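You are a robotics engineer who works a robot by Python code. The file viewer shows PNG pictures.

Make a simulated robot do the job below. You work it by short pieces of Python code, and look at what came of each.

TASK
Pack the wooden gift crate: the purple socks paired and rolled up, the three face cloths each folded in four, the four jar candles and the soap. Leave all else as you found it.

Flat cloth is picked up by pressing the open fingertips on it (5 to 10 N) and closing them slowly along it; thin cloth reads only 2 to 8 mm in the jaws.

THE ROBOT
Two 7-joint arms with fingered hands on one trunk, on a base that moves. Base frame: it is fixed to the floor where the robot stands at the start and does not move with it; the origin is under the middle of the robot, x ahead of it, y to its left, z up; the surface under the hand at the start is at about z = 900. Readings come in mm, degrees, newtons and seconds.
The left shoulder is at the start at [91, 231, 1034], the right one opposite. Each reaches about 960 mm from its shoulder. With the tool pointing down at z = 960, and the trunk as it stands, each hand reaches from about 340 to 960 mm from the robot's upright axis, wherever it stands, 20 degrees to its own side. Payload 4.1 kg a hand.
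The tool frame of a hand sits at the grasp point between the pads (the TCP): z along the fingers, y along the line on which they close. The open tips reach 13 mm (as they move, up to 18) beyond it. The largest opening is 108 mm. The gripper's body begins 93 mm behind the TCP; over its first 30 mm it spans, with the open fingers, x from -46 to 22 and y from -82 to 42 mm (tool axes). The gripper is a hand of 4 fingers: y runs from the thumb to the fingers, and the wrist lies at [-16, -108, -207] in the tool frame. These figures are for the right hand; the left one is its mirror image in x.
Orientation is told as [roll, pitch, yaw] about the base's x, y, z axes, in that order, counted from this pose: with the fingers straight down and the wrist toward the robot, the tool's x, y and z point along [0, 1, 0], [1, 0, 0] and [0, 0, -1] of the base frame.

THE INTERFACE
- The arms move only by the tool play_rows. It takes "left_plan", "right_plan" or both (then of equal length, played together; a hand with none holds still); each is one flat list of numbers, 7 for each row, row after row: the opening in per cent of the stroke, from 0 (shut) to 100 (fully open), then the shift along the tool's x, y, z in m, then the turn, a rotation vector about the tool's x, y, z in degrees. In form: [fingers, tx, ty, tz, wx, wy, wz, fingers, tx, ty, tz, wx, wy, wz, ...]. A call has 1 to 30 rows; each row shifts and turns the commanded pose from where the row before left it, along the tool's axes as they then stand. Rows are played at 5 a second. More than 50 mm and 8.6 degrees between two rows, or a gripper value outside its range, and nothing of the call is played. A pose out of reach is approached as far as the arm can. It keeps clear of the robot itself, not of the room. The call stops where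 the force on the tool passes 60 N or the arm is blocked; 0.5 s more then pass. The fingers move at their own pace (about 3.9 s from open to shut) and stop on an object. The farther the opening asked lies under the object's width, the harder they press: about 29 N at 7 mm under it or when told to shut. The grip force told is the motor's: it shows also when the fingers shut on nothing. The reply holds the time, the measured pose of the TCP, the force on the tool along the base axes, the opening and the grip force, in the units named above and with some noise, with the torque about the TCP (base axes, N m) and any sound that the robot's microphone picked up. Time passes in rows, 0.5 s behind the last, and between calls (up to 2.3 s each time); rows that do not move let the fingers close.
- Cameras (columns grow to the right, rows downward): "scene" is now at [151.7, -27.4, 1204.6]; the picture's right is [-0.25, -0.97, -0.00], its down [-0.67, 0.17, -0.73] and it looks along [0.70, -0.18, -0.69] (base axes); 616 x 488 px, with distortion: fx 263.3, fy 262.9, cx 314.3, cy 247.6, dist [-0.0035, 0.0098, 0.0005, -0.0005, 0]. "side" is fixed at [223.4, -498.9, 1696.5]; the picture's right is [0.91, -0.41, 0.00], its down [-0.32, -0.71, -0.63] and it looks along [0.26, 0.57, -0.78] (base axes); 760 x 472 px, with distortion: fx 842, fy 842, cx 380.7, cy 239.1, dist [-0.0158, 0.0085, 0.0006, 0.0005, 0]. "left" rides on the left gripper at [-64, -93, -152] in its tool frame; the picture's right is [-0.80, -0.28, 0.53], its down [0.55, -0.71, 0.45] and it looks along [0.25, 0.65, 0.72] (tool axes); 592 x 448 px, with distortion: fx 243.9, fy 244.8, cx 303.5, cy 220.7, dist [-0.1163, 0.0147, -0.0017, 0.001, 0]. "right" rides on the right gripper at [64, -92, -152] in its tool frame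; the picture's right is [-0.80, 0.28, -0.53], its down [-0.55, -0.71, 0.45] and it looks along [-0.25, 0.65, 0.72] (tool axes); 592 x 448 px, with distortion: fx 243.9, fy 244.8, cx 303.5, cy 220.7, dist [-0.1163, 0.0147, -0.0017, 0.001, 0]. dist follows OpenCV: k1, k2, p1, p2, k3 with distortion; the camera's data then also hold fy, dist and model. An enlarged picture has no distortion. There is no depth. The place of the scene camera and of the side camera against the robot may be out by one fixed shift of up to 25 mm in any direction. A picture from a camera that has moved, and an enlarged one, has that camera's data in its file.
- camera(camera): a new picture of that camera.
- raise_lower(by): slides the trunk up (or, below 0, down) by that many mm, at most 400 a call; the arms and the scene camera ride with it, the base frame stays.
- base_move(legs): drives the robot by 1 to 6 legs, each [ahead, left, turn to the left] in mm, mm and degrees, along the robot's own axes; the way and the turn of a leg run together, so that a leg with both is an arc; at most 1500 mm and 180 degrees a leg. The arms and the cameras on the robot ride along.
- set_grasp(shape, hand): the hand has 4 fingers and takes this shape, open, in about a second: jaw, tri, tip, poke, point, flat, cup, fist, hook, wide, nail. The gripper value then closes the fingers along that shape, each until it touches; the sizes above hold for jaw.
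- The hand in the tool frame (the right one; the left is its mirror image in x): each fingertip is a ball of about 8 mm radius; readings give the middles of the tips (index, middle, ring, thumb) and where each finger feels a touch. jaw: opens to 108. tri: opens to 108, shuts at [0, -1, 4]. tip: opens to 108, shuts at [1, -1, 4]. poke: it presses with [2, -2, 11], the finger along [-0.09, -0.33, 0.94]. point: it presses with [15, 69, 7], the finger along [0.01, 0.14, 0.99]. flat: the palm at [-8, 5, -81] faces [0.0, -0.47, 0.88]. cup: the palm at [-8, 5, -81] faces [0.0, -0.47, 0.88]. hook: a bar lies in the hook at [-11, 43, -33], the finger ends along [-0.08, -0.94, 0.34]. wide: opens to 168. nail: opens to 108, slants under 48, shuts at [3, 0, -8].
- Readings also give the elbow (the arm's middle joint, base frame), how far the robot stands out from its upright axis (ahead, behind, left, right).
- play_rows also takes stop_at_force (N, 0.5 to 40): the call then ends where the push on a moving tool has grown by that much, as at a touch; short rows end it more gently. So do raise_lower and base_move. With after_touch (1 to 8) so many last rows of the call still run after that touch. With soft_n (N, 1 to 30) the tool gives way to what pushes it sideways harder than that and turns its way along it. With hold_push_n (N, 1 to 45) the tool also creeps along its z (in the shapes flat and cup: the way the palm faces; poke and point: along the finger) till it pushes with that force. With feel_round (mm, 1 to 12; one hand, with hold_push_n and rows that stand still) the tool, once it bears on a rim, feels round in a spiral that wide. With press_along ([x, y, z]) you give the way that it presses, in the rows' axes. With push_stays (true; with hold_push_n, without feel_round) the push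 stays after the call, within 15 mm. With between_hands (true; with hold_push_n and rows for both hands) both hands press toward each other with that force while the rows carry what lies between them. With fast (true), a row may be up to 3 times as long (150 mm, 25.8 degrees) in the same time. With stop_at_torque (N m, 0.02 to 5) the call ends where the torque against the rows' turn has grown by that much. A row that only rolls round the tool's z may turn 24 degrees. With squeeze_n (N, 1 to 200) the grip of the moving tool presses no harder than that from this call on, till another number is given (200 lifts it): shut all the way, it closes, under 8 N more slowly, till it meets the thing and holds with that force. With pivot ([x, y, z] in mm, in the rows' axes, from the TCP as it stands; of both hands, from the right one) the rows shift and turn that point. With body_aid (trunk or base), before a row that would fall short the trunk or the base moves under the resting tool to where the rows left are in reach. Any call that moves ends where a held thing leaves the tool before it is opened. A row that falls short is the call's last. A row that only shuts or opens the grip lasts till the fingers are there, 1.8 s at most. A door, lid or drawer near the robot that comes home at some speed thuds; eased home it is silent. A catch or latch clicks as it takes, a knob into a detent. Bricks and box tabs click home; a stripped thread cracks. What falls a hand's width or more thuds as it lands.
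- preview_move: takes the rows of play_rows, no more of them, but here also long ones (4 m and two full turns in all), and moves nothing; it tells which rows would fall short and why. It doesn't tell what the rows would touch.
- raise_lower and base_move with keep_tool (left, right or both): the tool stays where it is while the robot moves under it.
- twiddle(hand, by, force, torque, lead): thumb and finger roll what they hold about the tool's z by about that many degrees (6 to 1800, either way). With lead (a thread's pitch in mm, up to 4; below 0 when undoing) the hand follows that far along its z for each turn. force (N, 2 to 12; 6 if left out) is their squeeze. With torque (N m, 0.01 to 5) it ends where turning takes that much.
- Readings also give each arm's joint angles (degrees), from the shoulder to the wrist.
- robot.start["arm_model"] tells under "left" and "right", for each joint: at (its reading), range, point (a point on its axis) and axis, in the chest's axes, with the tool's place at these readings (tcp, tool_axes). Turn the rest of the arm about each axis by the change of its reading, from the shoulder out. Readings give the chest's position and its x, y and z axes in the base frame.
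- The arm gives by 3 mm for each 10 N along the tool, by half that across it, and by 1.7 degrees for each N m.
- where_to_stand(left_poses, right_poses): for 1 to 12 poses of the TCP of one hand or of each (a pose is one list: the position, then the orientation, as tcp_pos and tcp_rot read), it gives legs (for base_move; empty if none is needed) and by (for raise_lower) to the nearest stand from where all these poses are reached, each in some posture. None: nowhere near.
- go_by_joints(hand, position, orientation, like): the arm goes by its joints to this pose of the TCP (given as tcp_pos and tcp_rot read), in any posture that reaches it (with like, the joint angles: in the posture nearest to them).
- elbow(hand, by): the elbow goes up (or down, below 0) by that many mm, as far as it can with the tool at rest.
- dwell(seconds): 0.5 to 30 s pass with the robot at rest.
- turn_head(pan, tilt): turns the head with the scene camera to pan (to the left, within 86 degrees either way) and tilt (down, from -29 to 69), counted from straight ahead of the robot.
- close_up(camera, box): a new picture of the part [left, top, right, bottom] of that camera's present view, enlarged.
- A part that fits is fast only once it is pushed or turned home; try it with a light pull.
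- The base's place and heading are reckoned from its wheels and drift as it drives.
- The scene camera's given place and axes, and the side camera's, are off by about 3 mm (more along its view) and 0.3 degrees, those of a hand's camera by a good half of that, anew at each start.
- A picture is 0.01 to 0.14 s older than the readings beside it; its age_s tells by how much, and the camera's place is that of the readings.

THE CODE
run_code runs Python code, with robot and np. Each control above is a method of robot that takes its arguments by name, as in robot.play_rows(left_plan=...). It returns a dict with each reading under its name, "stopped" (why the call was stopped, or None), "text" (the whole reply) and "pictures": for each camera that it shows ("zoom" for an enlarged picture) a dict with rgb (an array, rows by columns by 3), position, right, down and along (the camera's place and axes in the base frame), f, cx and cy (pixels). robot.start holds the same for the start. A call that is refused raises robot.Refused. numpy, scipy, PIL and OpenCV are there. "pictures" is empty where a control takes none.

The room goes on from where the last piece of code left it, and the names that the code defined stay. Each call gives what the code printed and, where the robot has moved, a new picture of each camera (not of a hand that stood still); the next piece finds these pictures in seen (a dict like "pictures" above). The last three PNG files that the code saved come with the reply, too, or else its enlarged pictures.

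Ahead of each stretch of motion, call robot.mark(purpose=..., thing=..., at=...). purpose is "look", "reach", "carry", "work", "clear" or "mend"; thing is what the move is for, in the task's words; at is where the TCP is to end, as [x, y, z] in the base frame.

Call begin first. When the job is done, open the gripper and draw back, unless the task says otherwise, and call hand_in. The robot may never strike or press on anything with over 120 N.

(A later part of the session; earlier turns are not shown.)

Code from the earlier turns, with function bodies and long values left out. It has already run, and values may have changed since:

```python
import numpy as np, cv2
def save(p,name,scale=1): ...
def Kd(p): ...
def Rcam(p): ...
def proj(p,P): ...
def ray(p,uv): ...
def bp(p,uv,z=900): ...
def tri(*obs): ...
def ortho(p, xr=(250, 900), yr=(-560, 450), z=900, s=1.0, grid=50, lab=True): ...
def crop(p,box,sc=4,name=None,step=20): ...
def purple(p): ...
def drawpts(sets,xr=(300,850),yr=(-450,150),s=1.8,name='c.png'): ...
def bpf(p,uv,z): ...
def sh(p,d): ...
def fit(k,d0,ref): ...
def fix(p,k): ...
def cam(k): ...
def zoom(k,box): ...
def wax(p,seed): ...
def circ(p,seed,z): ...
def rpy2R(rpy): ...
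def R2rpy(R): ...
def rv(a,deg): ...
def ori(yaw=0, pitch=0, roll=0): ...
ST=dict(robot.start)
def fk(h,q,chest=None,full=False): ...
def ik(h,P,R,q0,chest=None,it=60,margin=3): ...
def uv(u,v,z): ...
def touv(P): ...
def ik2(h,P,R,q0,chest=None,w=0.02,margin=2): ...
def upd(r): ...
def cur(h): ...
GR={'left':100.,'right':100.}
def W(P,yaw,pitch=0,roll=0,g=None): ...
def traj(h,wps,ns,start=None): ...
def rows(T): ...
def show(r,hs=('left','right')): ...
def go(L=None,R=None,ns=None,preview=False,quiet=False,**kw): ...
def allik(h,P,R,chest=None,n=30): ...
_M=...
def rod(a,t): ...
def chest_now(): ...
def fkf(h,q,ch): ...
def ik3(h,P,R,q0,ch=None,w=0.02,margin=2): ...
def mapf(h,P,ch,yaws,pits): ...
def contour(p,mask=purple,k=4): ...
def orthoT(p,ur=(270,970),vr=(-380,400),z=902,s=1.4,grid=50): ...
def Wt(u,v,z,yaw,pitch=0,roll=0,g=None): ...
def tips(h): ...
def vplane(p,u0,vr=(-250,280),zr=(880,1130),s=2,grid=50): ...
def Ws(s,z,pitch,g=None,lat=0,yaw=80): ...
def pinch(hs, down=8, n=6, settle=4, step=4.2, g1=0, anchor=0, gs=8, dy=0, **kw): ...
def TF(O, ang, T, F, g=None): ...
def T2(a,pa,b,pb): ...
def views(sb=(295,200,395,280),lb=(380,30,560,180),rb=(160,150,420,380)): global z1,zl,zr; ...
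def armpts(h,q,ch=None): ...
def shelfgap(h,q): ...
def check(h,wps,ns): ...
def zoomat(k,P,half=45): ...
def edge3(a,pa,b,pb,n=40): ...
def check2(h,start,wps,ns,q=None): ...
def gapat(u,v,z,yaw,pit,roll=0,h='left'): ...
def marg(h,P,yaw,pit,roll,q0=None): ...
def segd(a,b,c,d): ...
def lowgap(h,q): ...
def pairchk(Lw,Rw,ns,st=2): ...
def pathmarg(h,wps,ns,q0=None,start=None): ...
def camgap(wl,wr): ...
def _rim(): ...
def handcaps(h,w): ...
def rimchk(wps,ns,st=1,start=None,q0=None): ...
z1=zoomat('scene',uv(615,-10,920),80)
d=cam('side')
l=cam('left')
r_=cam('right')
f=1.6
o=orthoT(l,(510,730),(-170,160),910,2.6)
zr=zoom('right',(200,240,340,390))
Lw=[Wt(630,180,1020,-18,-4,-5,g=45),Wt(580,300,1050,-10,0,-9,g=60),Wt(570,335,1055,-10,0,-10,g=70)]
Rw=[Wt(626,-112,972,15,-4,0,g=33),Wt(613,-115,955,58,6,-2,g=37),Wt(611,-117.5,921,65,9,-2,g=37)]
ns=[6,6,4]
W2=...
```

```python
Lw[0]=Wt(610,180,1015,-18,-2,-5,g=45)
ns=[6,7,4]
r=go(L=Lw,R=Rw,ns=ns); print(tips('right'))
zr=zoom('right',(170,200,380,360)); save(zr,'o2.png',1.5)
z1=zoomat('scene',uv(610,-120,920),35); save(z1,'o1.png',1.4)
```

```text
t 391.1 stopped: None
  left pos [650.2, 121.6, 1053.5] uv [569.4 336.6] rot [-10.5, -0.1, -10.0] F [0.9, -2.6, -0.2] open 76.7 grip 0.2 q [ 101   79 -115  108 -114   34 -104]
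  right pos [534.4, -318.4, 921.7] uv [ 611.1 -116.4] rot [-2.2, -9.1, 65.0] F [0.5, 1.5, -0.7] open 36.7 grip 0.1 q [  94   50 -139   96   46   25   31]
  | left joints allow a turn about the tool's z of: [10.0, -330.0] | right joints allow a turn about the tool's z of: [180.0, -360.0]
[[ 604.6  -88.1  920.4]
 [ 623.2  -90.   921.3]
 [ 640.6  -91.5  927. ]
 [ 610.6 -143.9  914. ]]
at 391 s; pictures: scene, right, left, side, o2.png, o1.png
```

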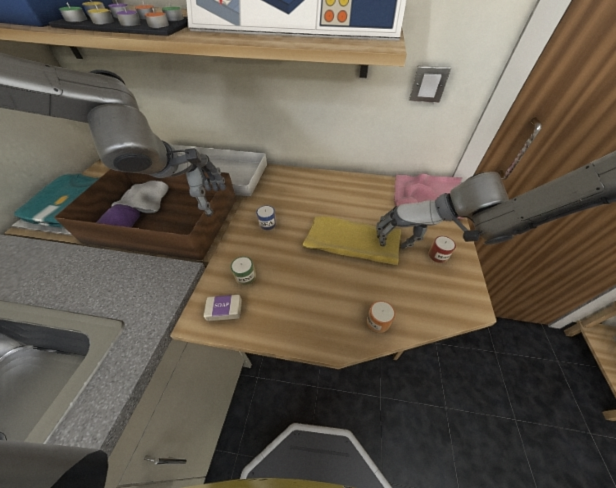

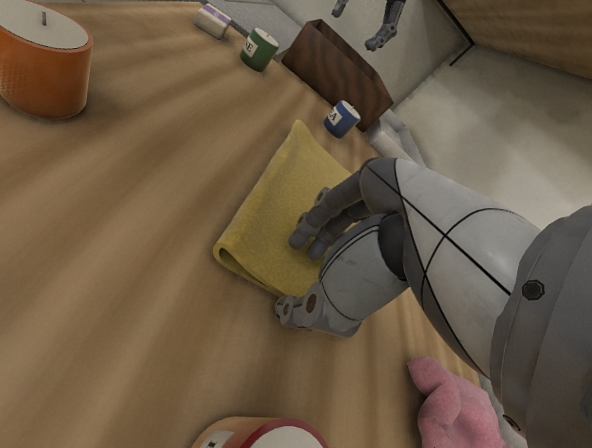

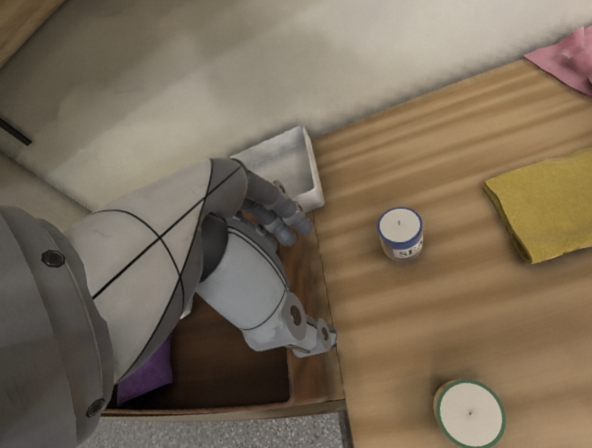

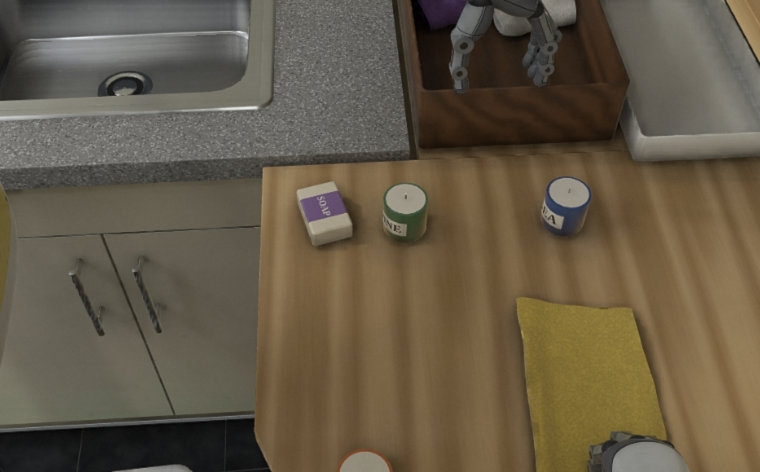

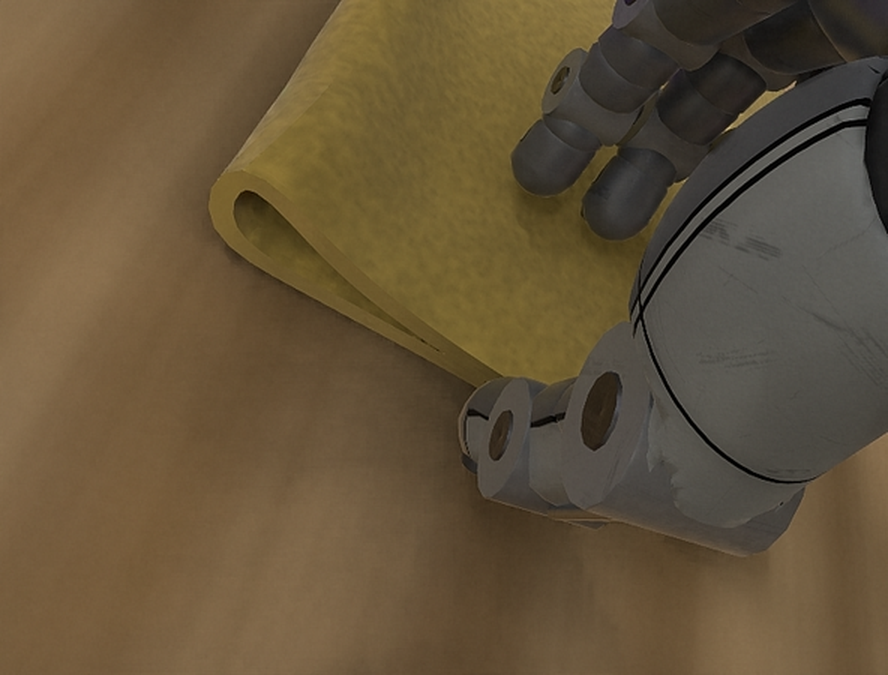

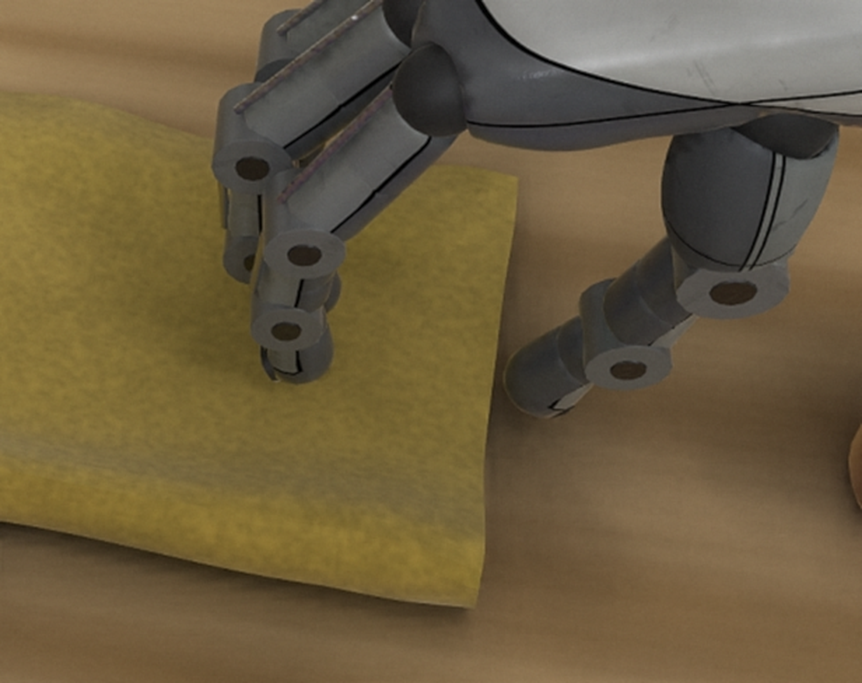

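```python
W2r=[Wt(611,-102,917,65,9,-2)]+W2+[Wt(630,118,930,65,-18,-2),Wt(630,124,960,65,-10,-2)]
go(R=W2r,ns=[1,4,4,3,4,4,5,3],preview=True); pairchk(None,W2r,[1,4,4,3,4,4,5,3],2)
print(pathmarg('right',W2r,[1,4,4,3,4,4,5,3]))
```

```text
right max step 19.2 max turn 4.4
every row is in reach
right fingertips at the last pose, as now bent (base frame): [[637.0, -72.0, 949.0], [655.0, -80.0, 949.0], [671.0, -86.0, 955.0], [624.0, -126.0, 961.0]]
0 arms 324 | shelf 127 220 | low ('pine', 187) ('berry', 33)
2 arms 324 | shelf 127 205 | low ('pine', 187) ('berry', 41)
4 arms 323 | shelf 127 179 | low ('pine', 187) ('berry', 68)
6 arms 323 | shelf 127 147 | low ('pine', 187) ('berry', 100)
8 arms 322 | shelf 127 101 | low ('pine', 187) ('berry', 144)
10 arms 314 | shelf 127 66 | low ('pine', 187) ('berry', 171)
12 arms 260 | shelf 127 54 | low ('pine', 187) ('table', 184)
14 arms 215 | shelf 127 48 | low ('pine', 187) ('table', 176)
16 arms 163 | shelf 127 55 | low ('pine', 187) ('sea', 153)
18 arms 126 | shelf 127 70 | low ('pine', 187) ('sea', 117)
20 arms 104 | shelf 127 83 | low ('pine', 187) ('sea', 93)
22 arms 110 | shelf 127 83 | low ('pine', 187) ('sea', 93)
24 arms 134 | shelf 127 86 | low ('pine', 187) ('sea', 100)
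26 arms 155 | shelf 127 84 | low ('pine', 187) ('sea', 112)
28 arms 170 | shelf 127 68 | low ('pine', 187) ('sea', 132)
(2, 38, [90.0, 22.0, -108.0, 58.0, -47.0, 40.0, 131.0])
at 391 s; pictures: scene, side
```

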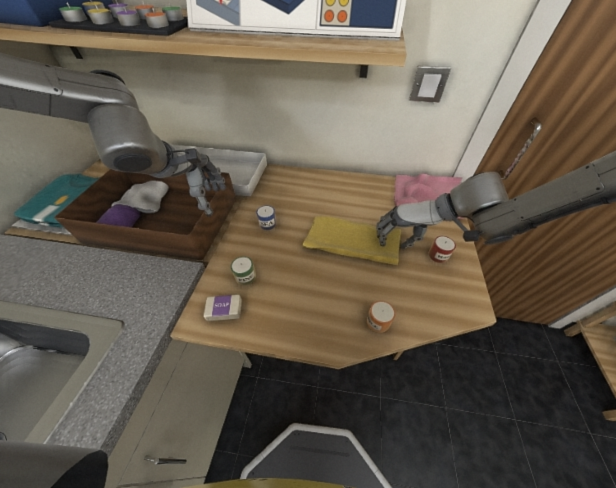

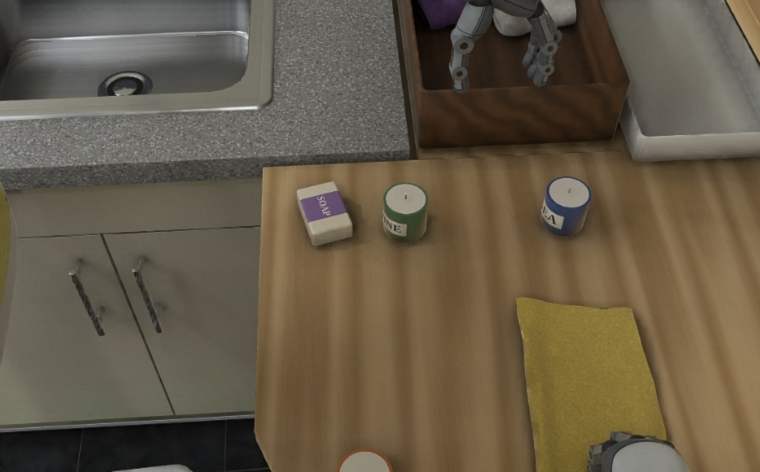

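```python
r=pinch(['right'],down=5,n=6,settle=2,anchor=1,gs=13,squeeze_n=11)
z1=zoomat('scene',uv(610,-110,920),35); save(z1,'o1.png',1.4)
zr=zoom('right',(170,200,380,360)); save(zr,'o2.png',1.5)
```

```text
t 394.6 stopped: None
  right pos [540.0, -305.4, 915.4] uv [ 611.9 -102.3] rot [-2.2, -9.3, 65.0] F [-1.1, 1.2, 5.3] open 15.1 grip 11.9 q [  93   48 -138   95   46   24   31]
  | left_mean force: [-0.04, -0.88, -0.12] | right_mean force: [-1.23, -0.15, 6.62] | right joints allow a turn about the tool's z of: [180.0, -360.0]
  tips right [[7.7, 10.5, 3.2], [-9.8, 14.1, 4.1], [-26.6, 9.5, 1.6], [1.1, -9.3, 1.1]] [[605.3, -90.7, 913.6], [623.1, -88.7, 914.0], [639.3, -95.2, 916.4], [610.1, -111.2, 912.8]]
at 395 s; pictures: scene, right, side, o1.png, o2.png
```

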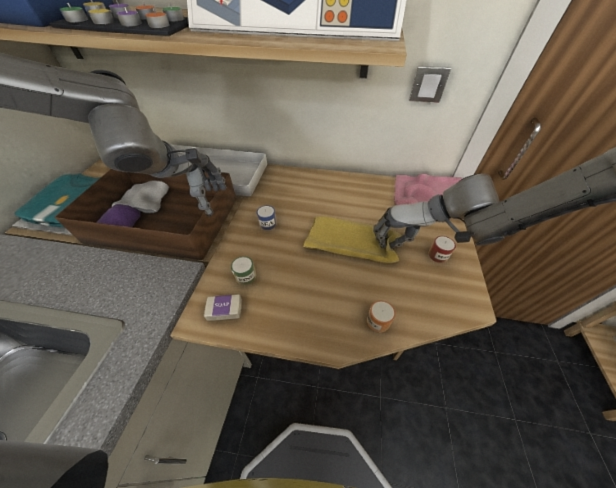

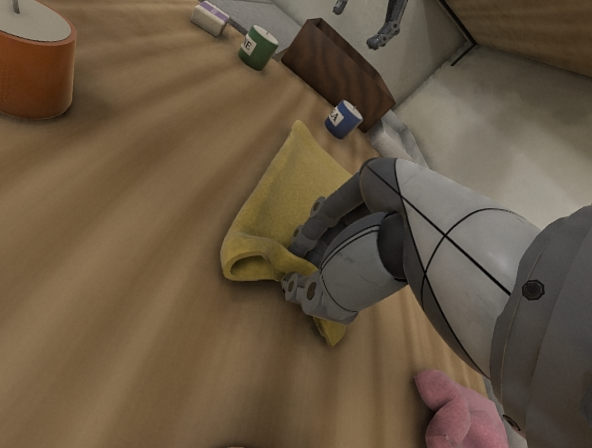

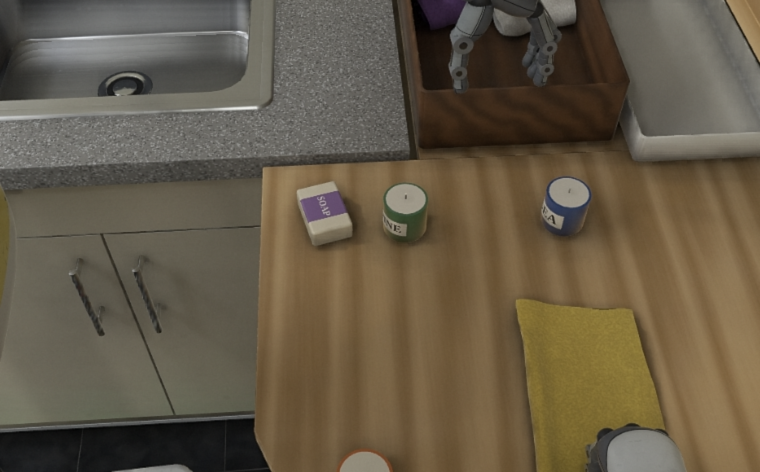

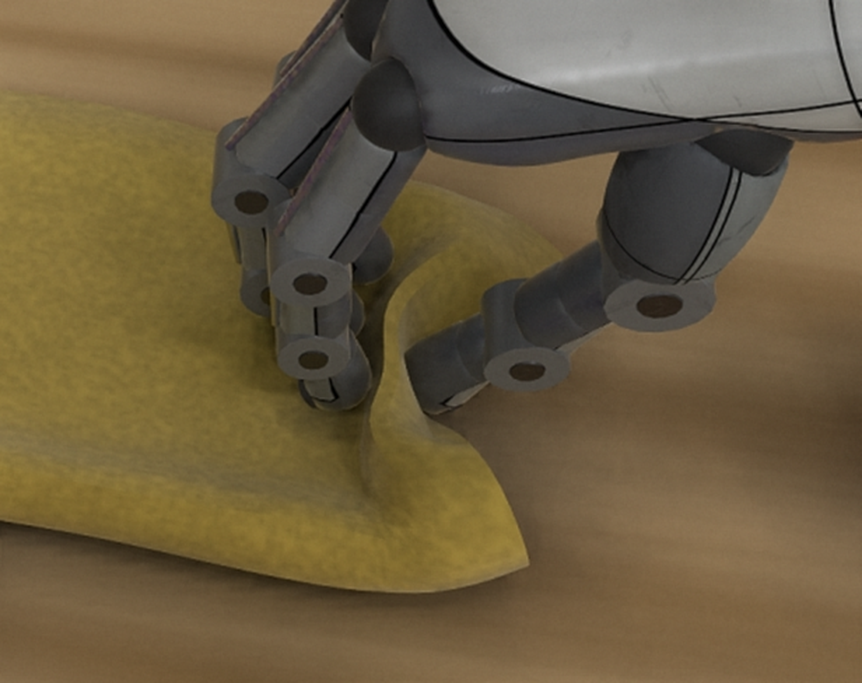

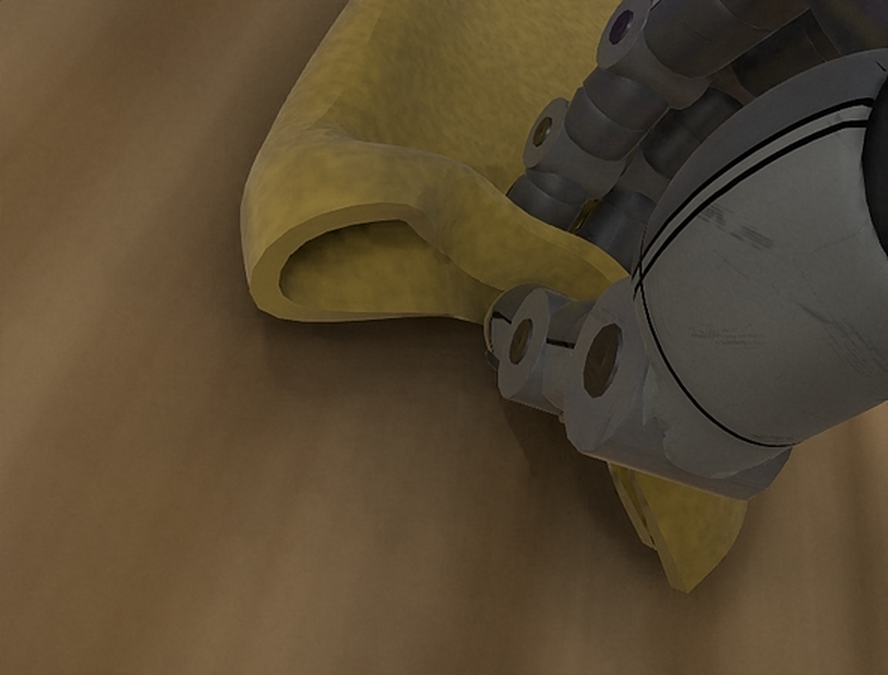

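```python
robot.mark(purpose='work',thing='yellow face cloth',at=uv(628,94,933).tolist())
r=go(R=[Wt(612,-88,962,65,6,-5)],ns=[4])
z1=zoomat('scene',uv(610,-90,935),35); save(z1,'o1.png',1.4)
zr=zoom('right',(150,200,400,420)); save(zr,'o2.png',1.5)
```

```text
t 395.9 stopped: None
  right pos [545.1, -292.1, 959.2] uv [612.1 -88. ] rot [-4.9, -5.8, 64.8] F [-1.8, 1.7, -2.8] open 11.9 grip 10.7 q [  98   50 -136  101   42   16   37]
  | right joints allow a turn about the tool's z of: [170.0, -290.0]
at 396 s; pictures: scene, right, side, o1.png, o2.png
```

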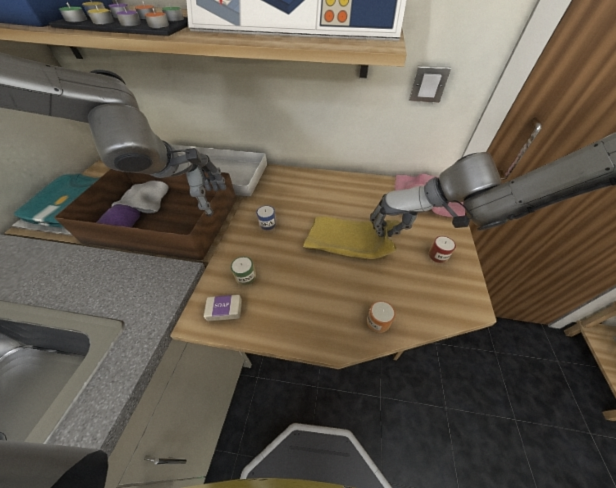

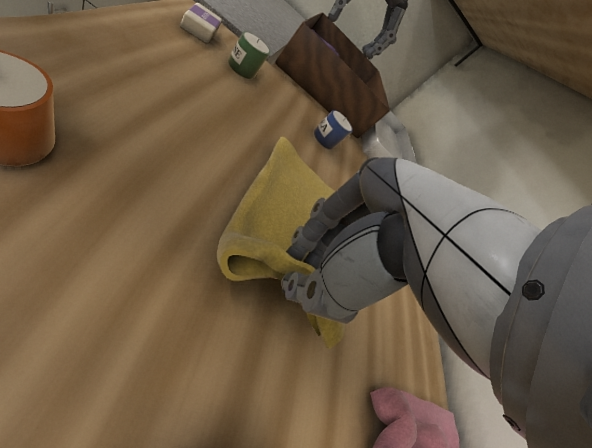

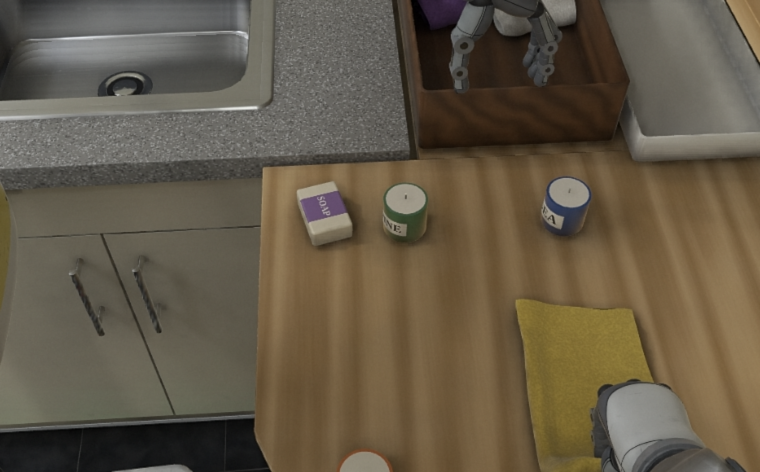

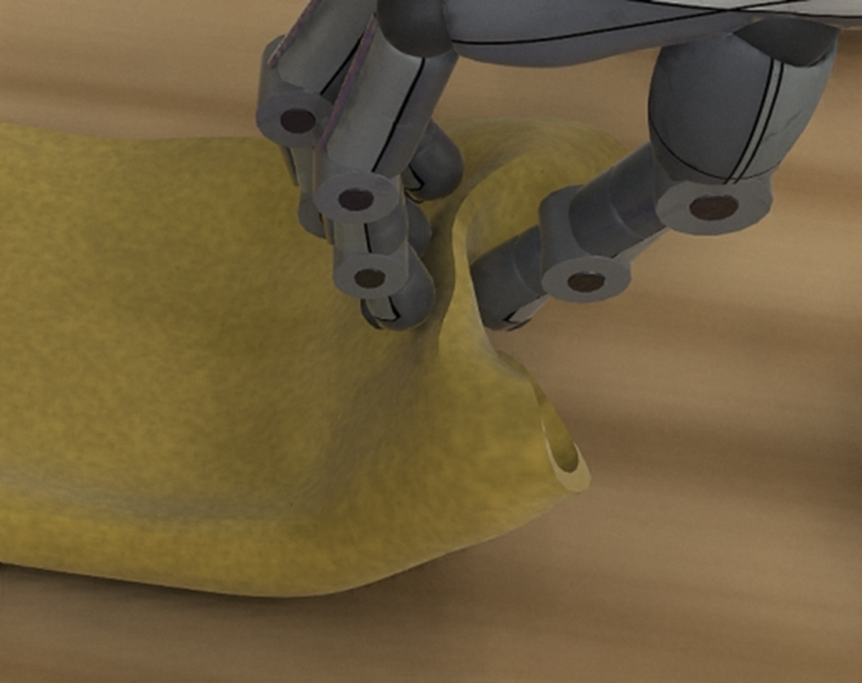

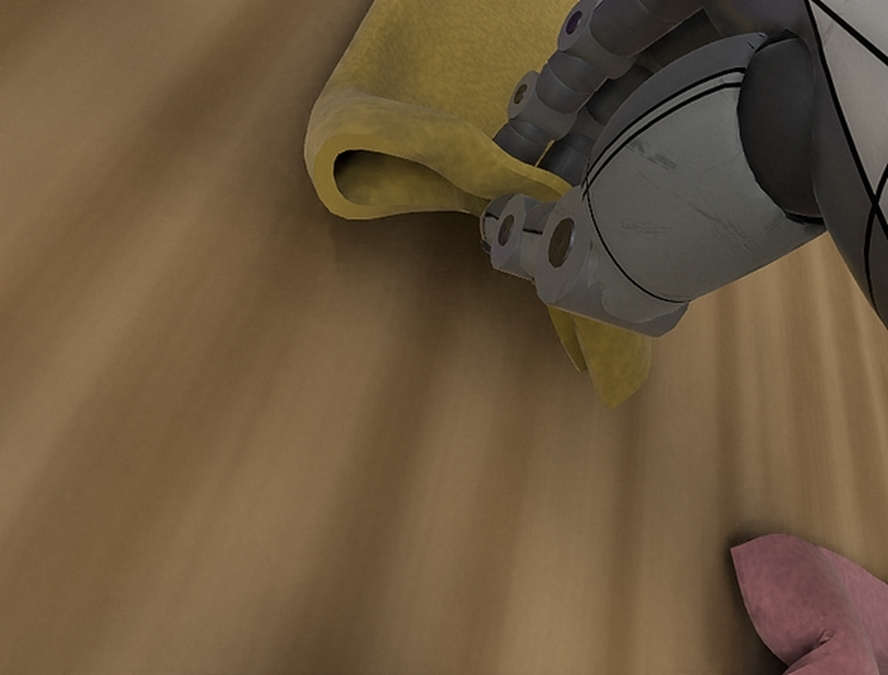

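```python
Rw=[Wt(616,-38,1000,65,-2,-10),Wt(620,12,1000,65,-14,-12),Wt(625,63,972,65,-27,-9),Wt(627.5,87,933,65,-35,-3)]
ns=[3,3,4,4]
go(R=Rw,ns=ns,preview=True)
r=go(R=Rw,ns=ns)
z1=zoomat('scene',uv(625,50,920),55); save(z1,'o1.png',1.5)
zr=zoom('right',(130,180,430,448)); save(zr,'o3.png',1.5)
```

```text
right max step 28.4 max turn 4.3
every row is in reach
right fingertips at the last pose, as now bent (base frame): [[615.0, -125.0, 924.0], [631.0, -130.0, 922.0], [646.0, -139.0, 928.0], [614.0, -142.0, 936.0]]
t 400.1 stopped: None
  right pos [618.8, -133.9, 931.7] uv [627.3  85.8] rot [-3.0, 35.0, 65.2] F [-1.2, 2.9, -2.0] open 0.7 grip 11.4 q [ 104    4 -146   50  -18   48  127]
  | right joints allow a turn about the tool's z of: [20.0, -20.0]
at 400 s; pictures: scene, right, side, o1.png, o3.png
```

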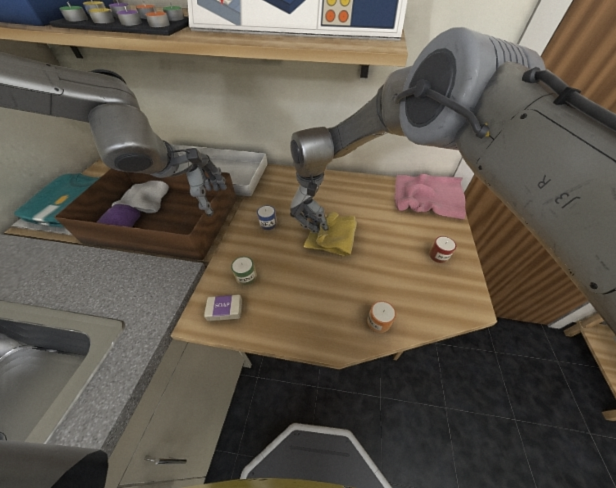

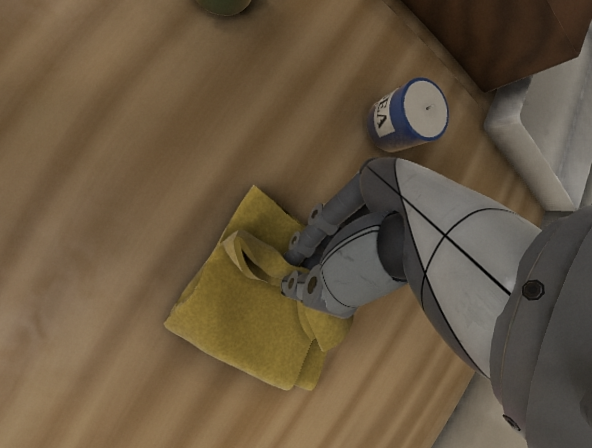

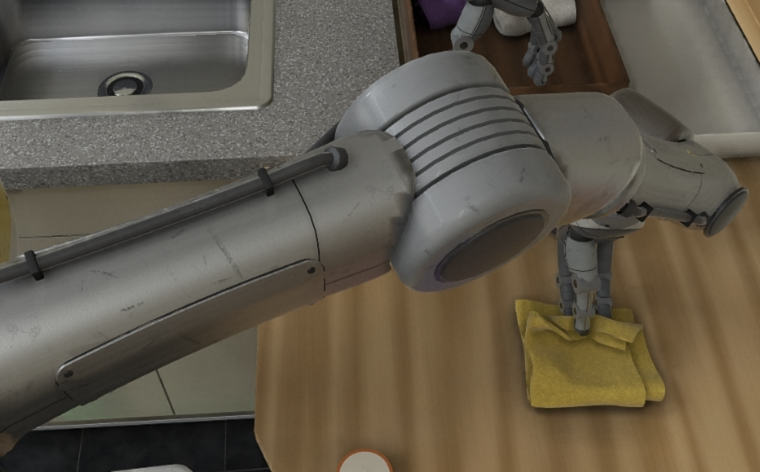

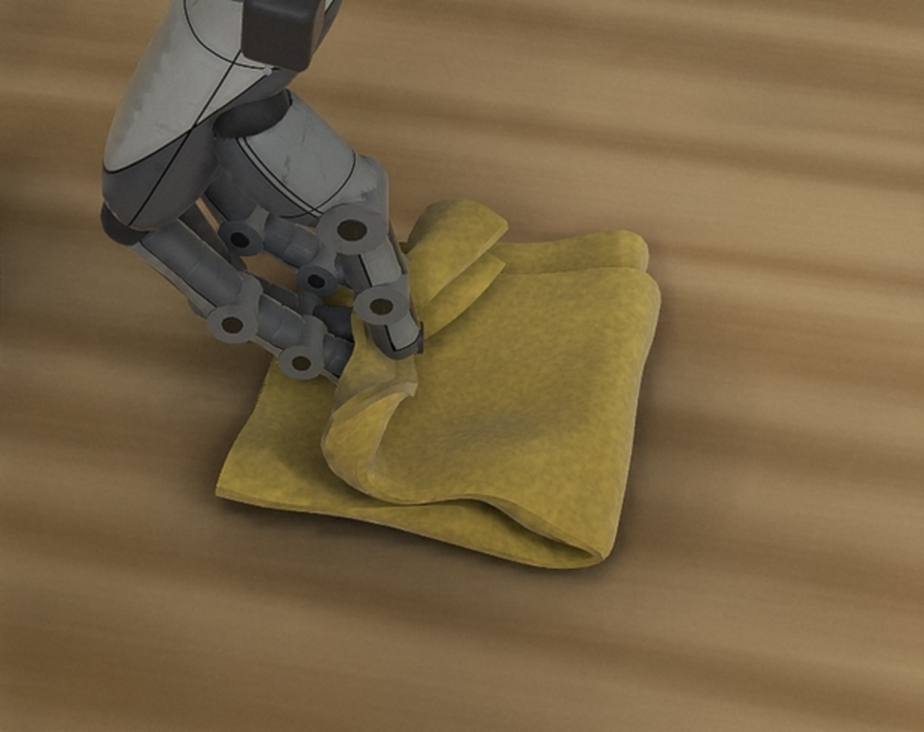

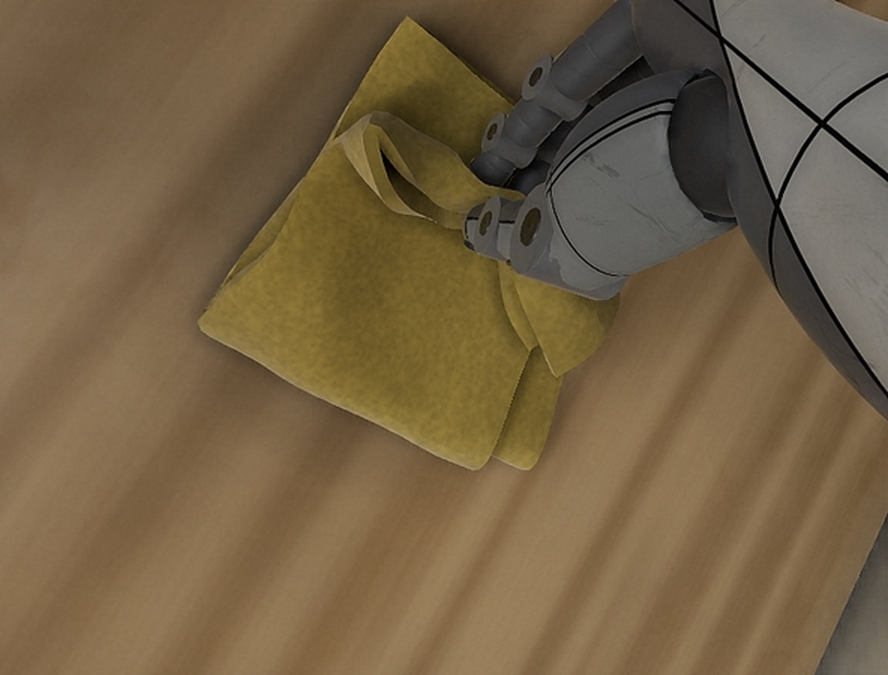

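```python
d=cam('side')
a=T2(d,(531,405),zr,(199/1.5,323/1.5)); b=T2(d,(643,404),zr,(478/1.5,468/1.5)); c=T2(z1,(217/1.5,492/1.5),zr,(407/1.5,17/1.5)); print(a,b,c)
bot=c[0][1]-a[0][1]; adv=np.clip(bot-(256-11-bot),0,14); print('bottom',bot,'advance',adv)
O=(621,0); ang=85
t=tips('right'); print(t)
s0=77+adv
Rw=[TF(O,ang,(s0+1,938),(s0+23,921)),TF(O,ang,(s0+4,937),(s0+52,919)),TF(O,ang,(s0+8,968),(s0+60,957))]
for w in Rw: print(touv(w[:3]),w[3:])
go(R=Rw,ns=[3,5,3],preview=True)
robot.mark(purpose='clear',thing='yellow face cloth',at=Rw[-1][:3].tolist())
r=go(R=Rw,ns=[3,5,3])
z1=zoomat('scene',uv(625,55,920),55); save(z1,'o1.png',1.5)
```

```text
([559.6, -1.1, 913.3], [0.5, 0.5]) ([672.9, -11.0, 921.7], [3.7, 3.7]) ([566.4, 124.8, 912.6], [0.1, 0.1])
bottom 125.89999999999999 advance 6.799999999999983
[[620.3  89.4 922.5]
 [636.9  89.8 923.4]
 [654.   86.3 929.9]
 [625.   76.  935.7]]
[629.5  97.4 932.1] [ 65.  -36.7   0.   10.6]
[630.8 112.5 931.1] [ 65.  -19.6   0.   32.5]
[631.3 118.  965.7] [ 65.  -10.9   0.   34.3]
right max step 16.8 max turn 4.5
every row is in reach
right fingertips at the last pose, as now bent (base frame): [[629.0, -96.0, 960.0], [646.0, -101.0, 961.0], [660.0, -114.0, 965.0], [628.0, -115.0, 965.0]]
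t 402.8 stopped: None
  right pos [634.0, -105.4, 966.4] uv [631.8 117.8] rot [-0.2, 11.4, 65.0] F [-0.4, 1.2, -2.4] open 34.6 grip 0.1 q [  95   21 -117   59  -33   39  126]
  | right joints allow a turn about the tool's z of: [30.0, -40.0]
at 403 s; pictures: scene, right, side, o1.png
```

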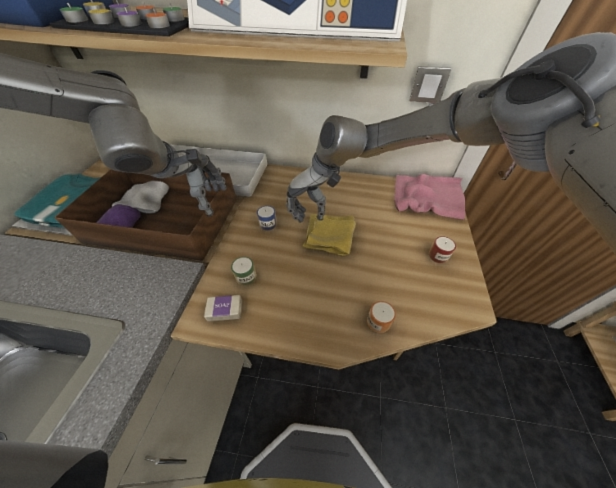

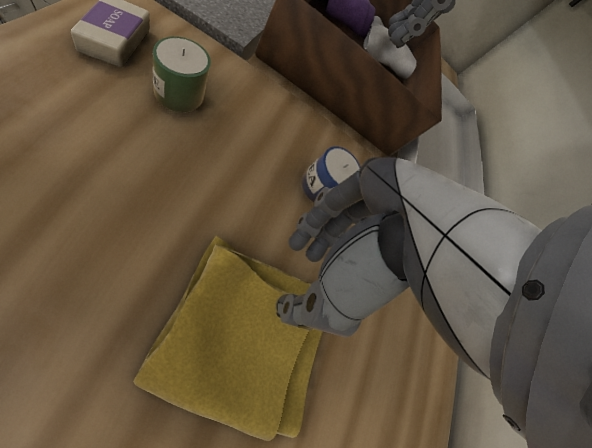

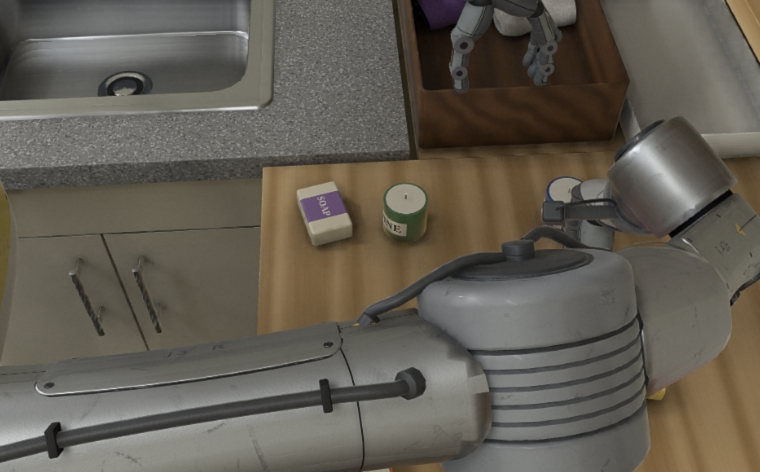

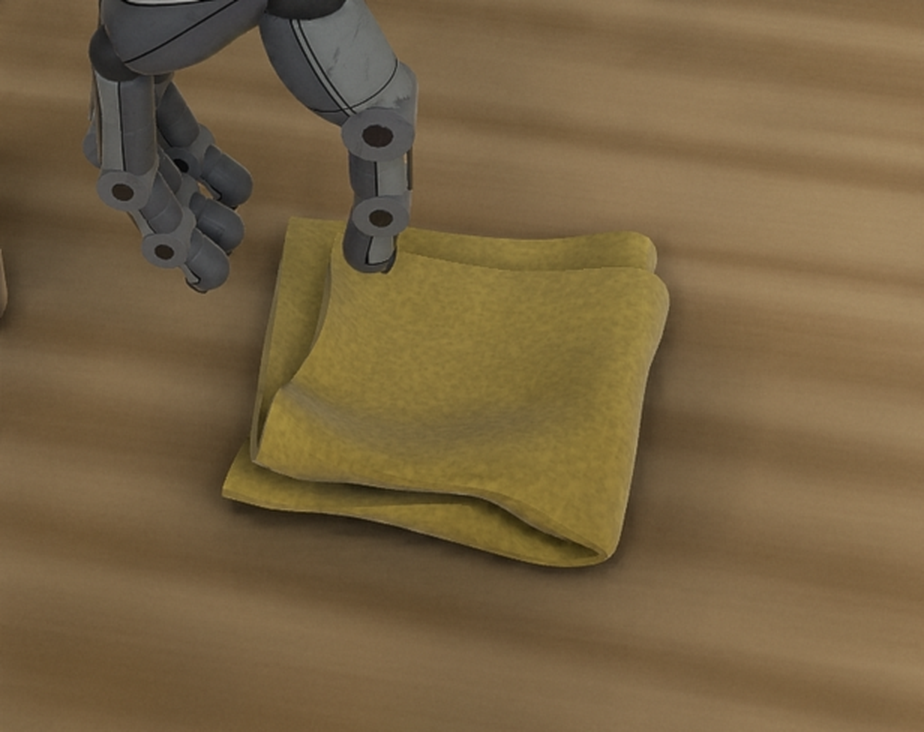

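```python
ps=cam('scene'); pd=cam('side')
save(ps['rgb'],'scene.png',2); save(pd['rgb'],'side.png',2)
print(ST.keys(), GR)
```

```text
dict_keys(['stopped', 'text', 'time', 'left_tcp_pos', 'left_tcp_rot', 'left_ft_force', 'left_ft_torque', 'left_opening', 'left_finger_force', 'left_shape', 'left_fingertips', 'left_joint angles', 'left_elbow', 'right_tcp_pos', 'right_tcp_rot', 'right_ft_force', 'right_ft_torque', 'right_opening', 'right_finger_force', 'right_shape', 'right_fingertips', 'right_joint angles', 'right_elbow', 'trunk travel left (down, up)', 'robot x, y, heading', 'stands out', 'chest position', 'chest axes', 'head pan, tilt', 'pictures', 'arm_model', "left joints allow a turn about the tool's z of", "right joints allow a turn about the tool's z of", 'left_mean force', 'right_mean force', 'stopped in row 6 (right hand)', 'right_touch', 'left_touch', 'stopped in row 7 (left hand)', 'stopped in row 4 (left hand)']) {'left': np.float64(70.0), 'right': np.float64(34.25301781651705)}
at 403 s; pictures: scene.png, side.png
```

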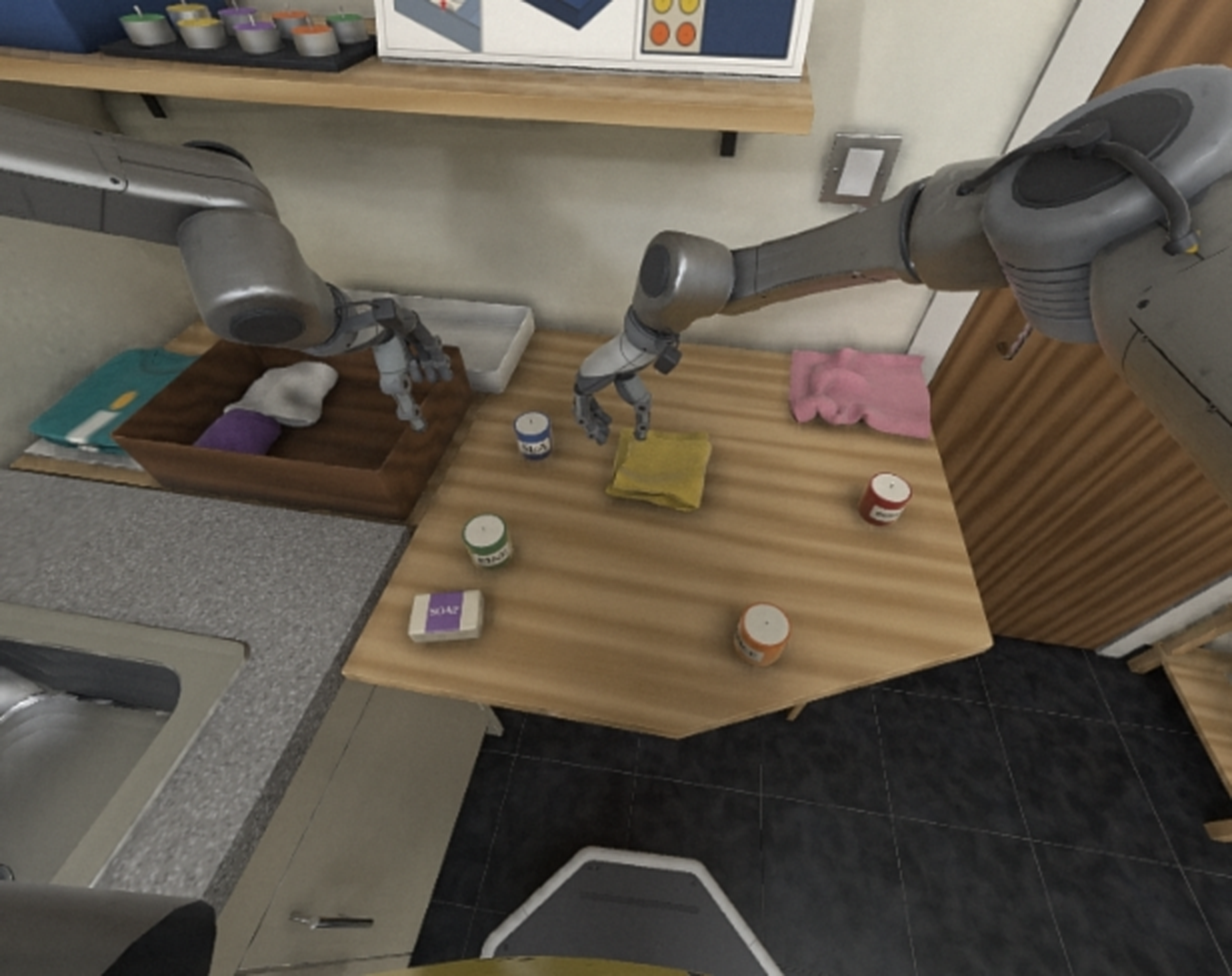

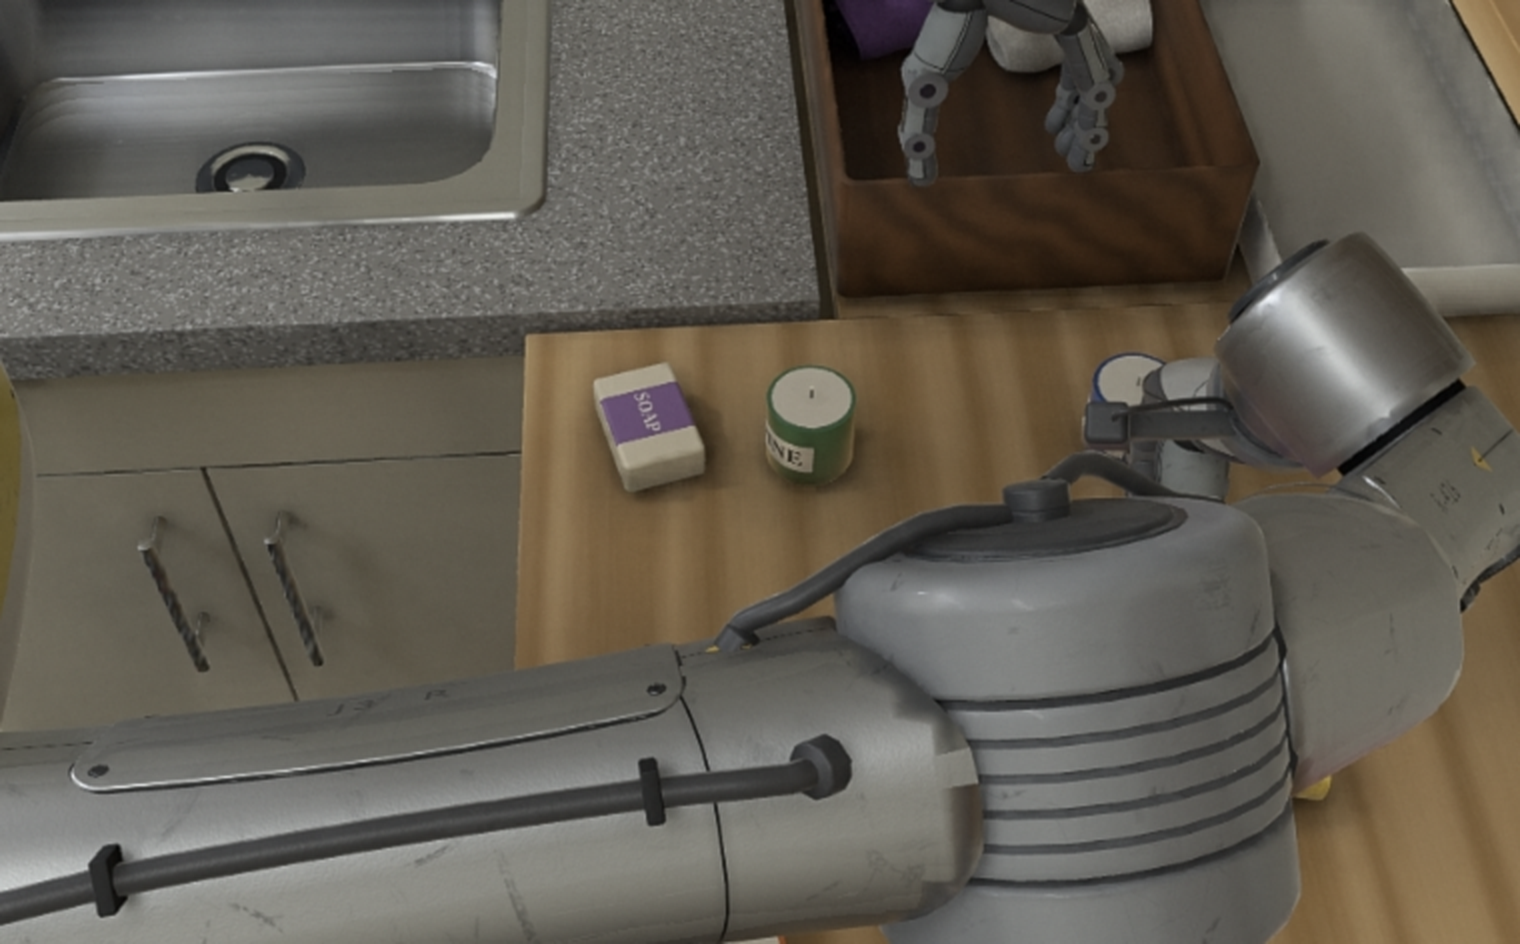

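```python
z1=zoomat('scene',uv(625,55,905),45)
save(orthoT(z1,(520,740),(-50,170),908,4,20),'a.png',1)
z2=zoomat('scene',uv(860,-240,905),55)
save(z2['rgb'],'b.png',1)
save(orthoT(z2,(700,980),(-390,-90),903,3.2,20),'c.png',1)
print(ST['right_joint angles'],ST['left_joint angles'],_M['right'][5])
```

```text
[95.1, 20.9, -117.4, 58.9, -33.4, 38.6, 126.0] [100.6, 79.2, -114.7, 108.0, -113.7, 34.4, -103.6] [[ -66.  170.]
 [ -23.  147.]
 [-147.  147.]
 [   2.  144.]
 [-164.  164.]
 [-115.  115.]
 [-172.  172.]]
at 403 s; pictures: a.png, b.png, c.png
```

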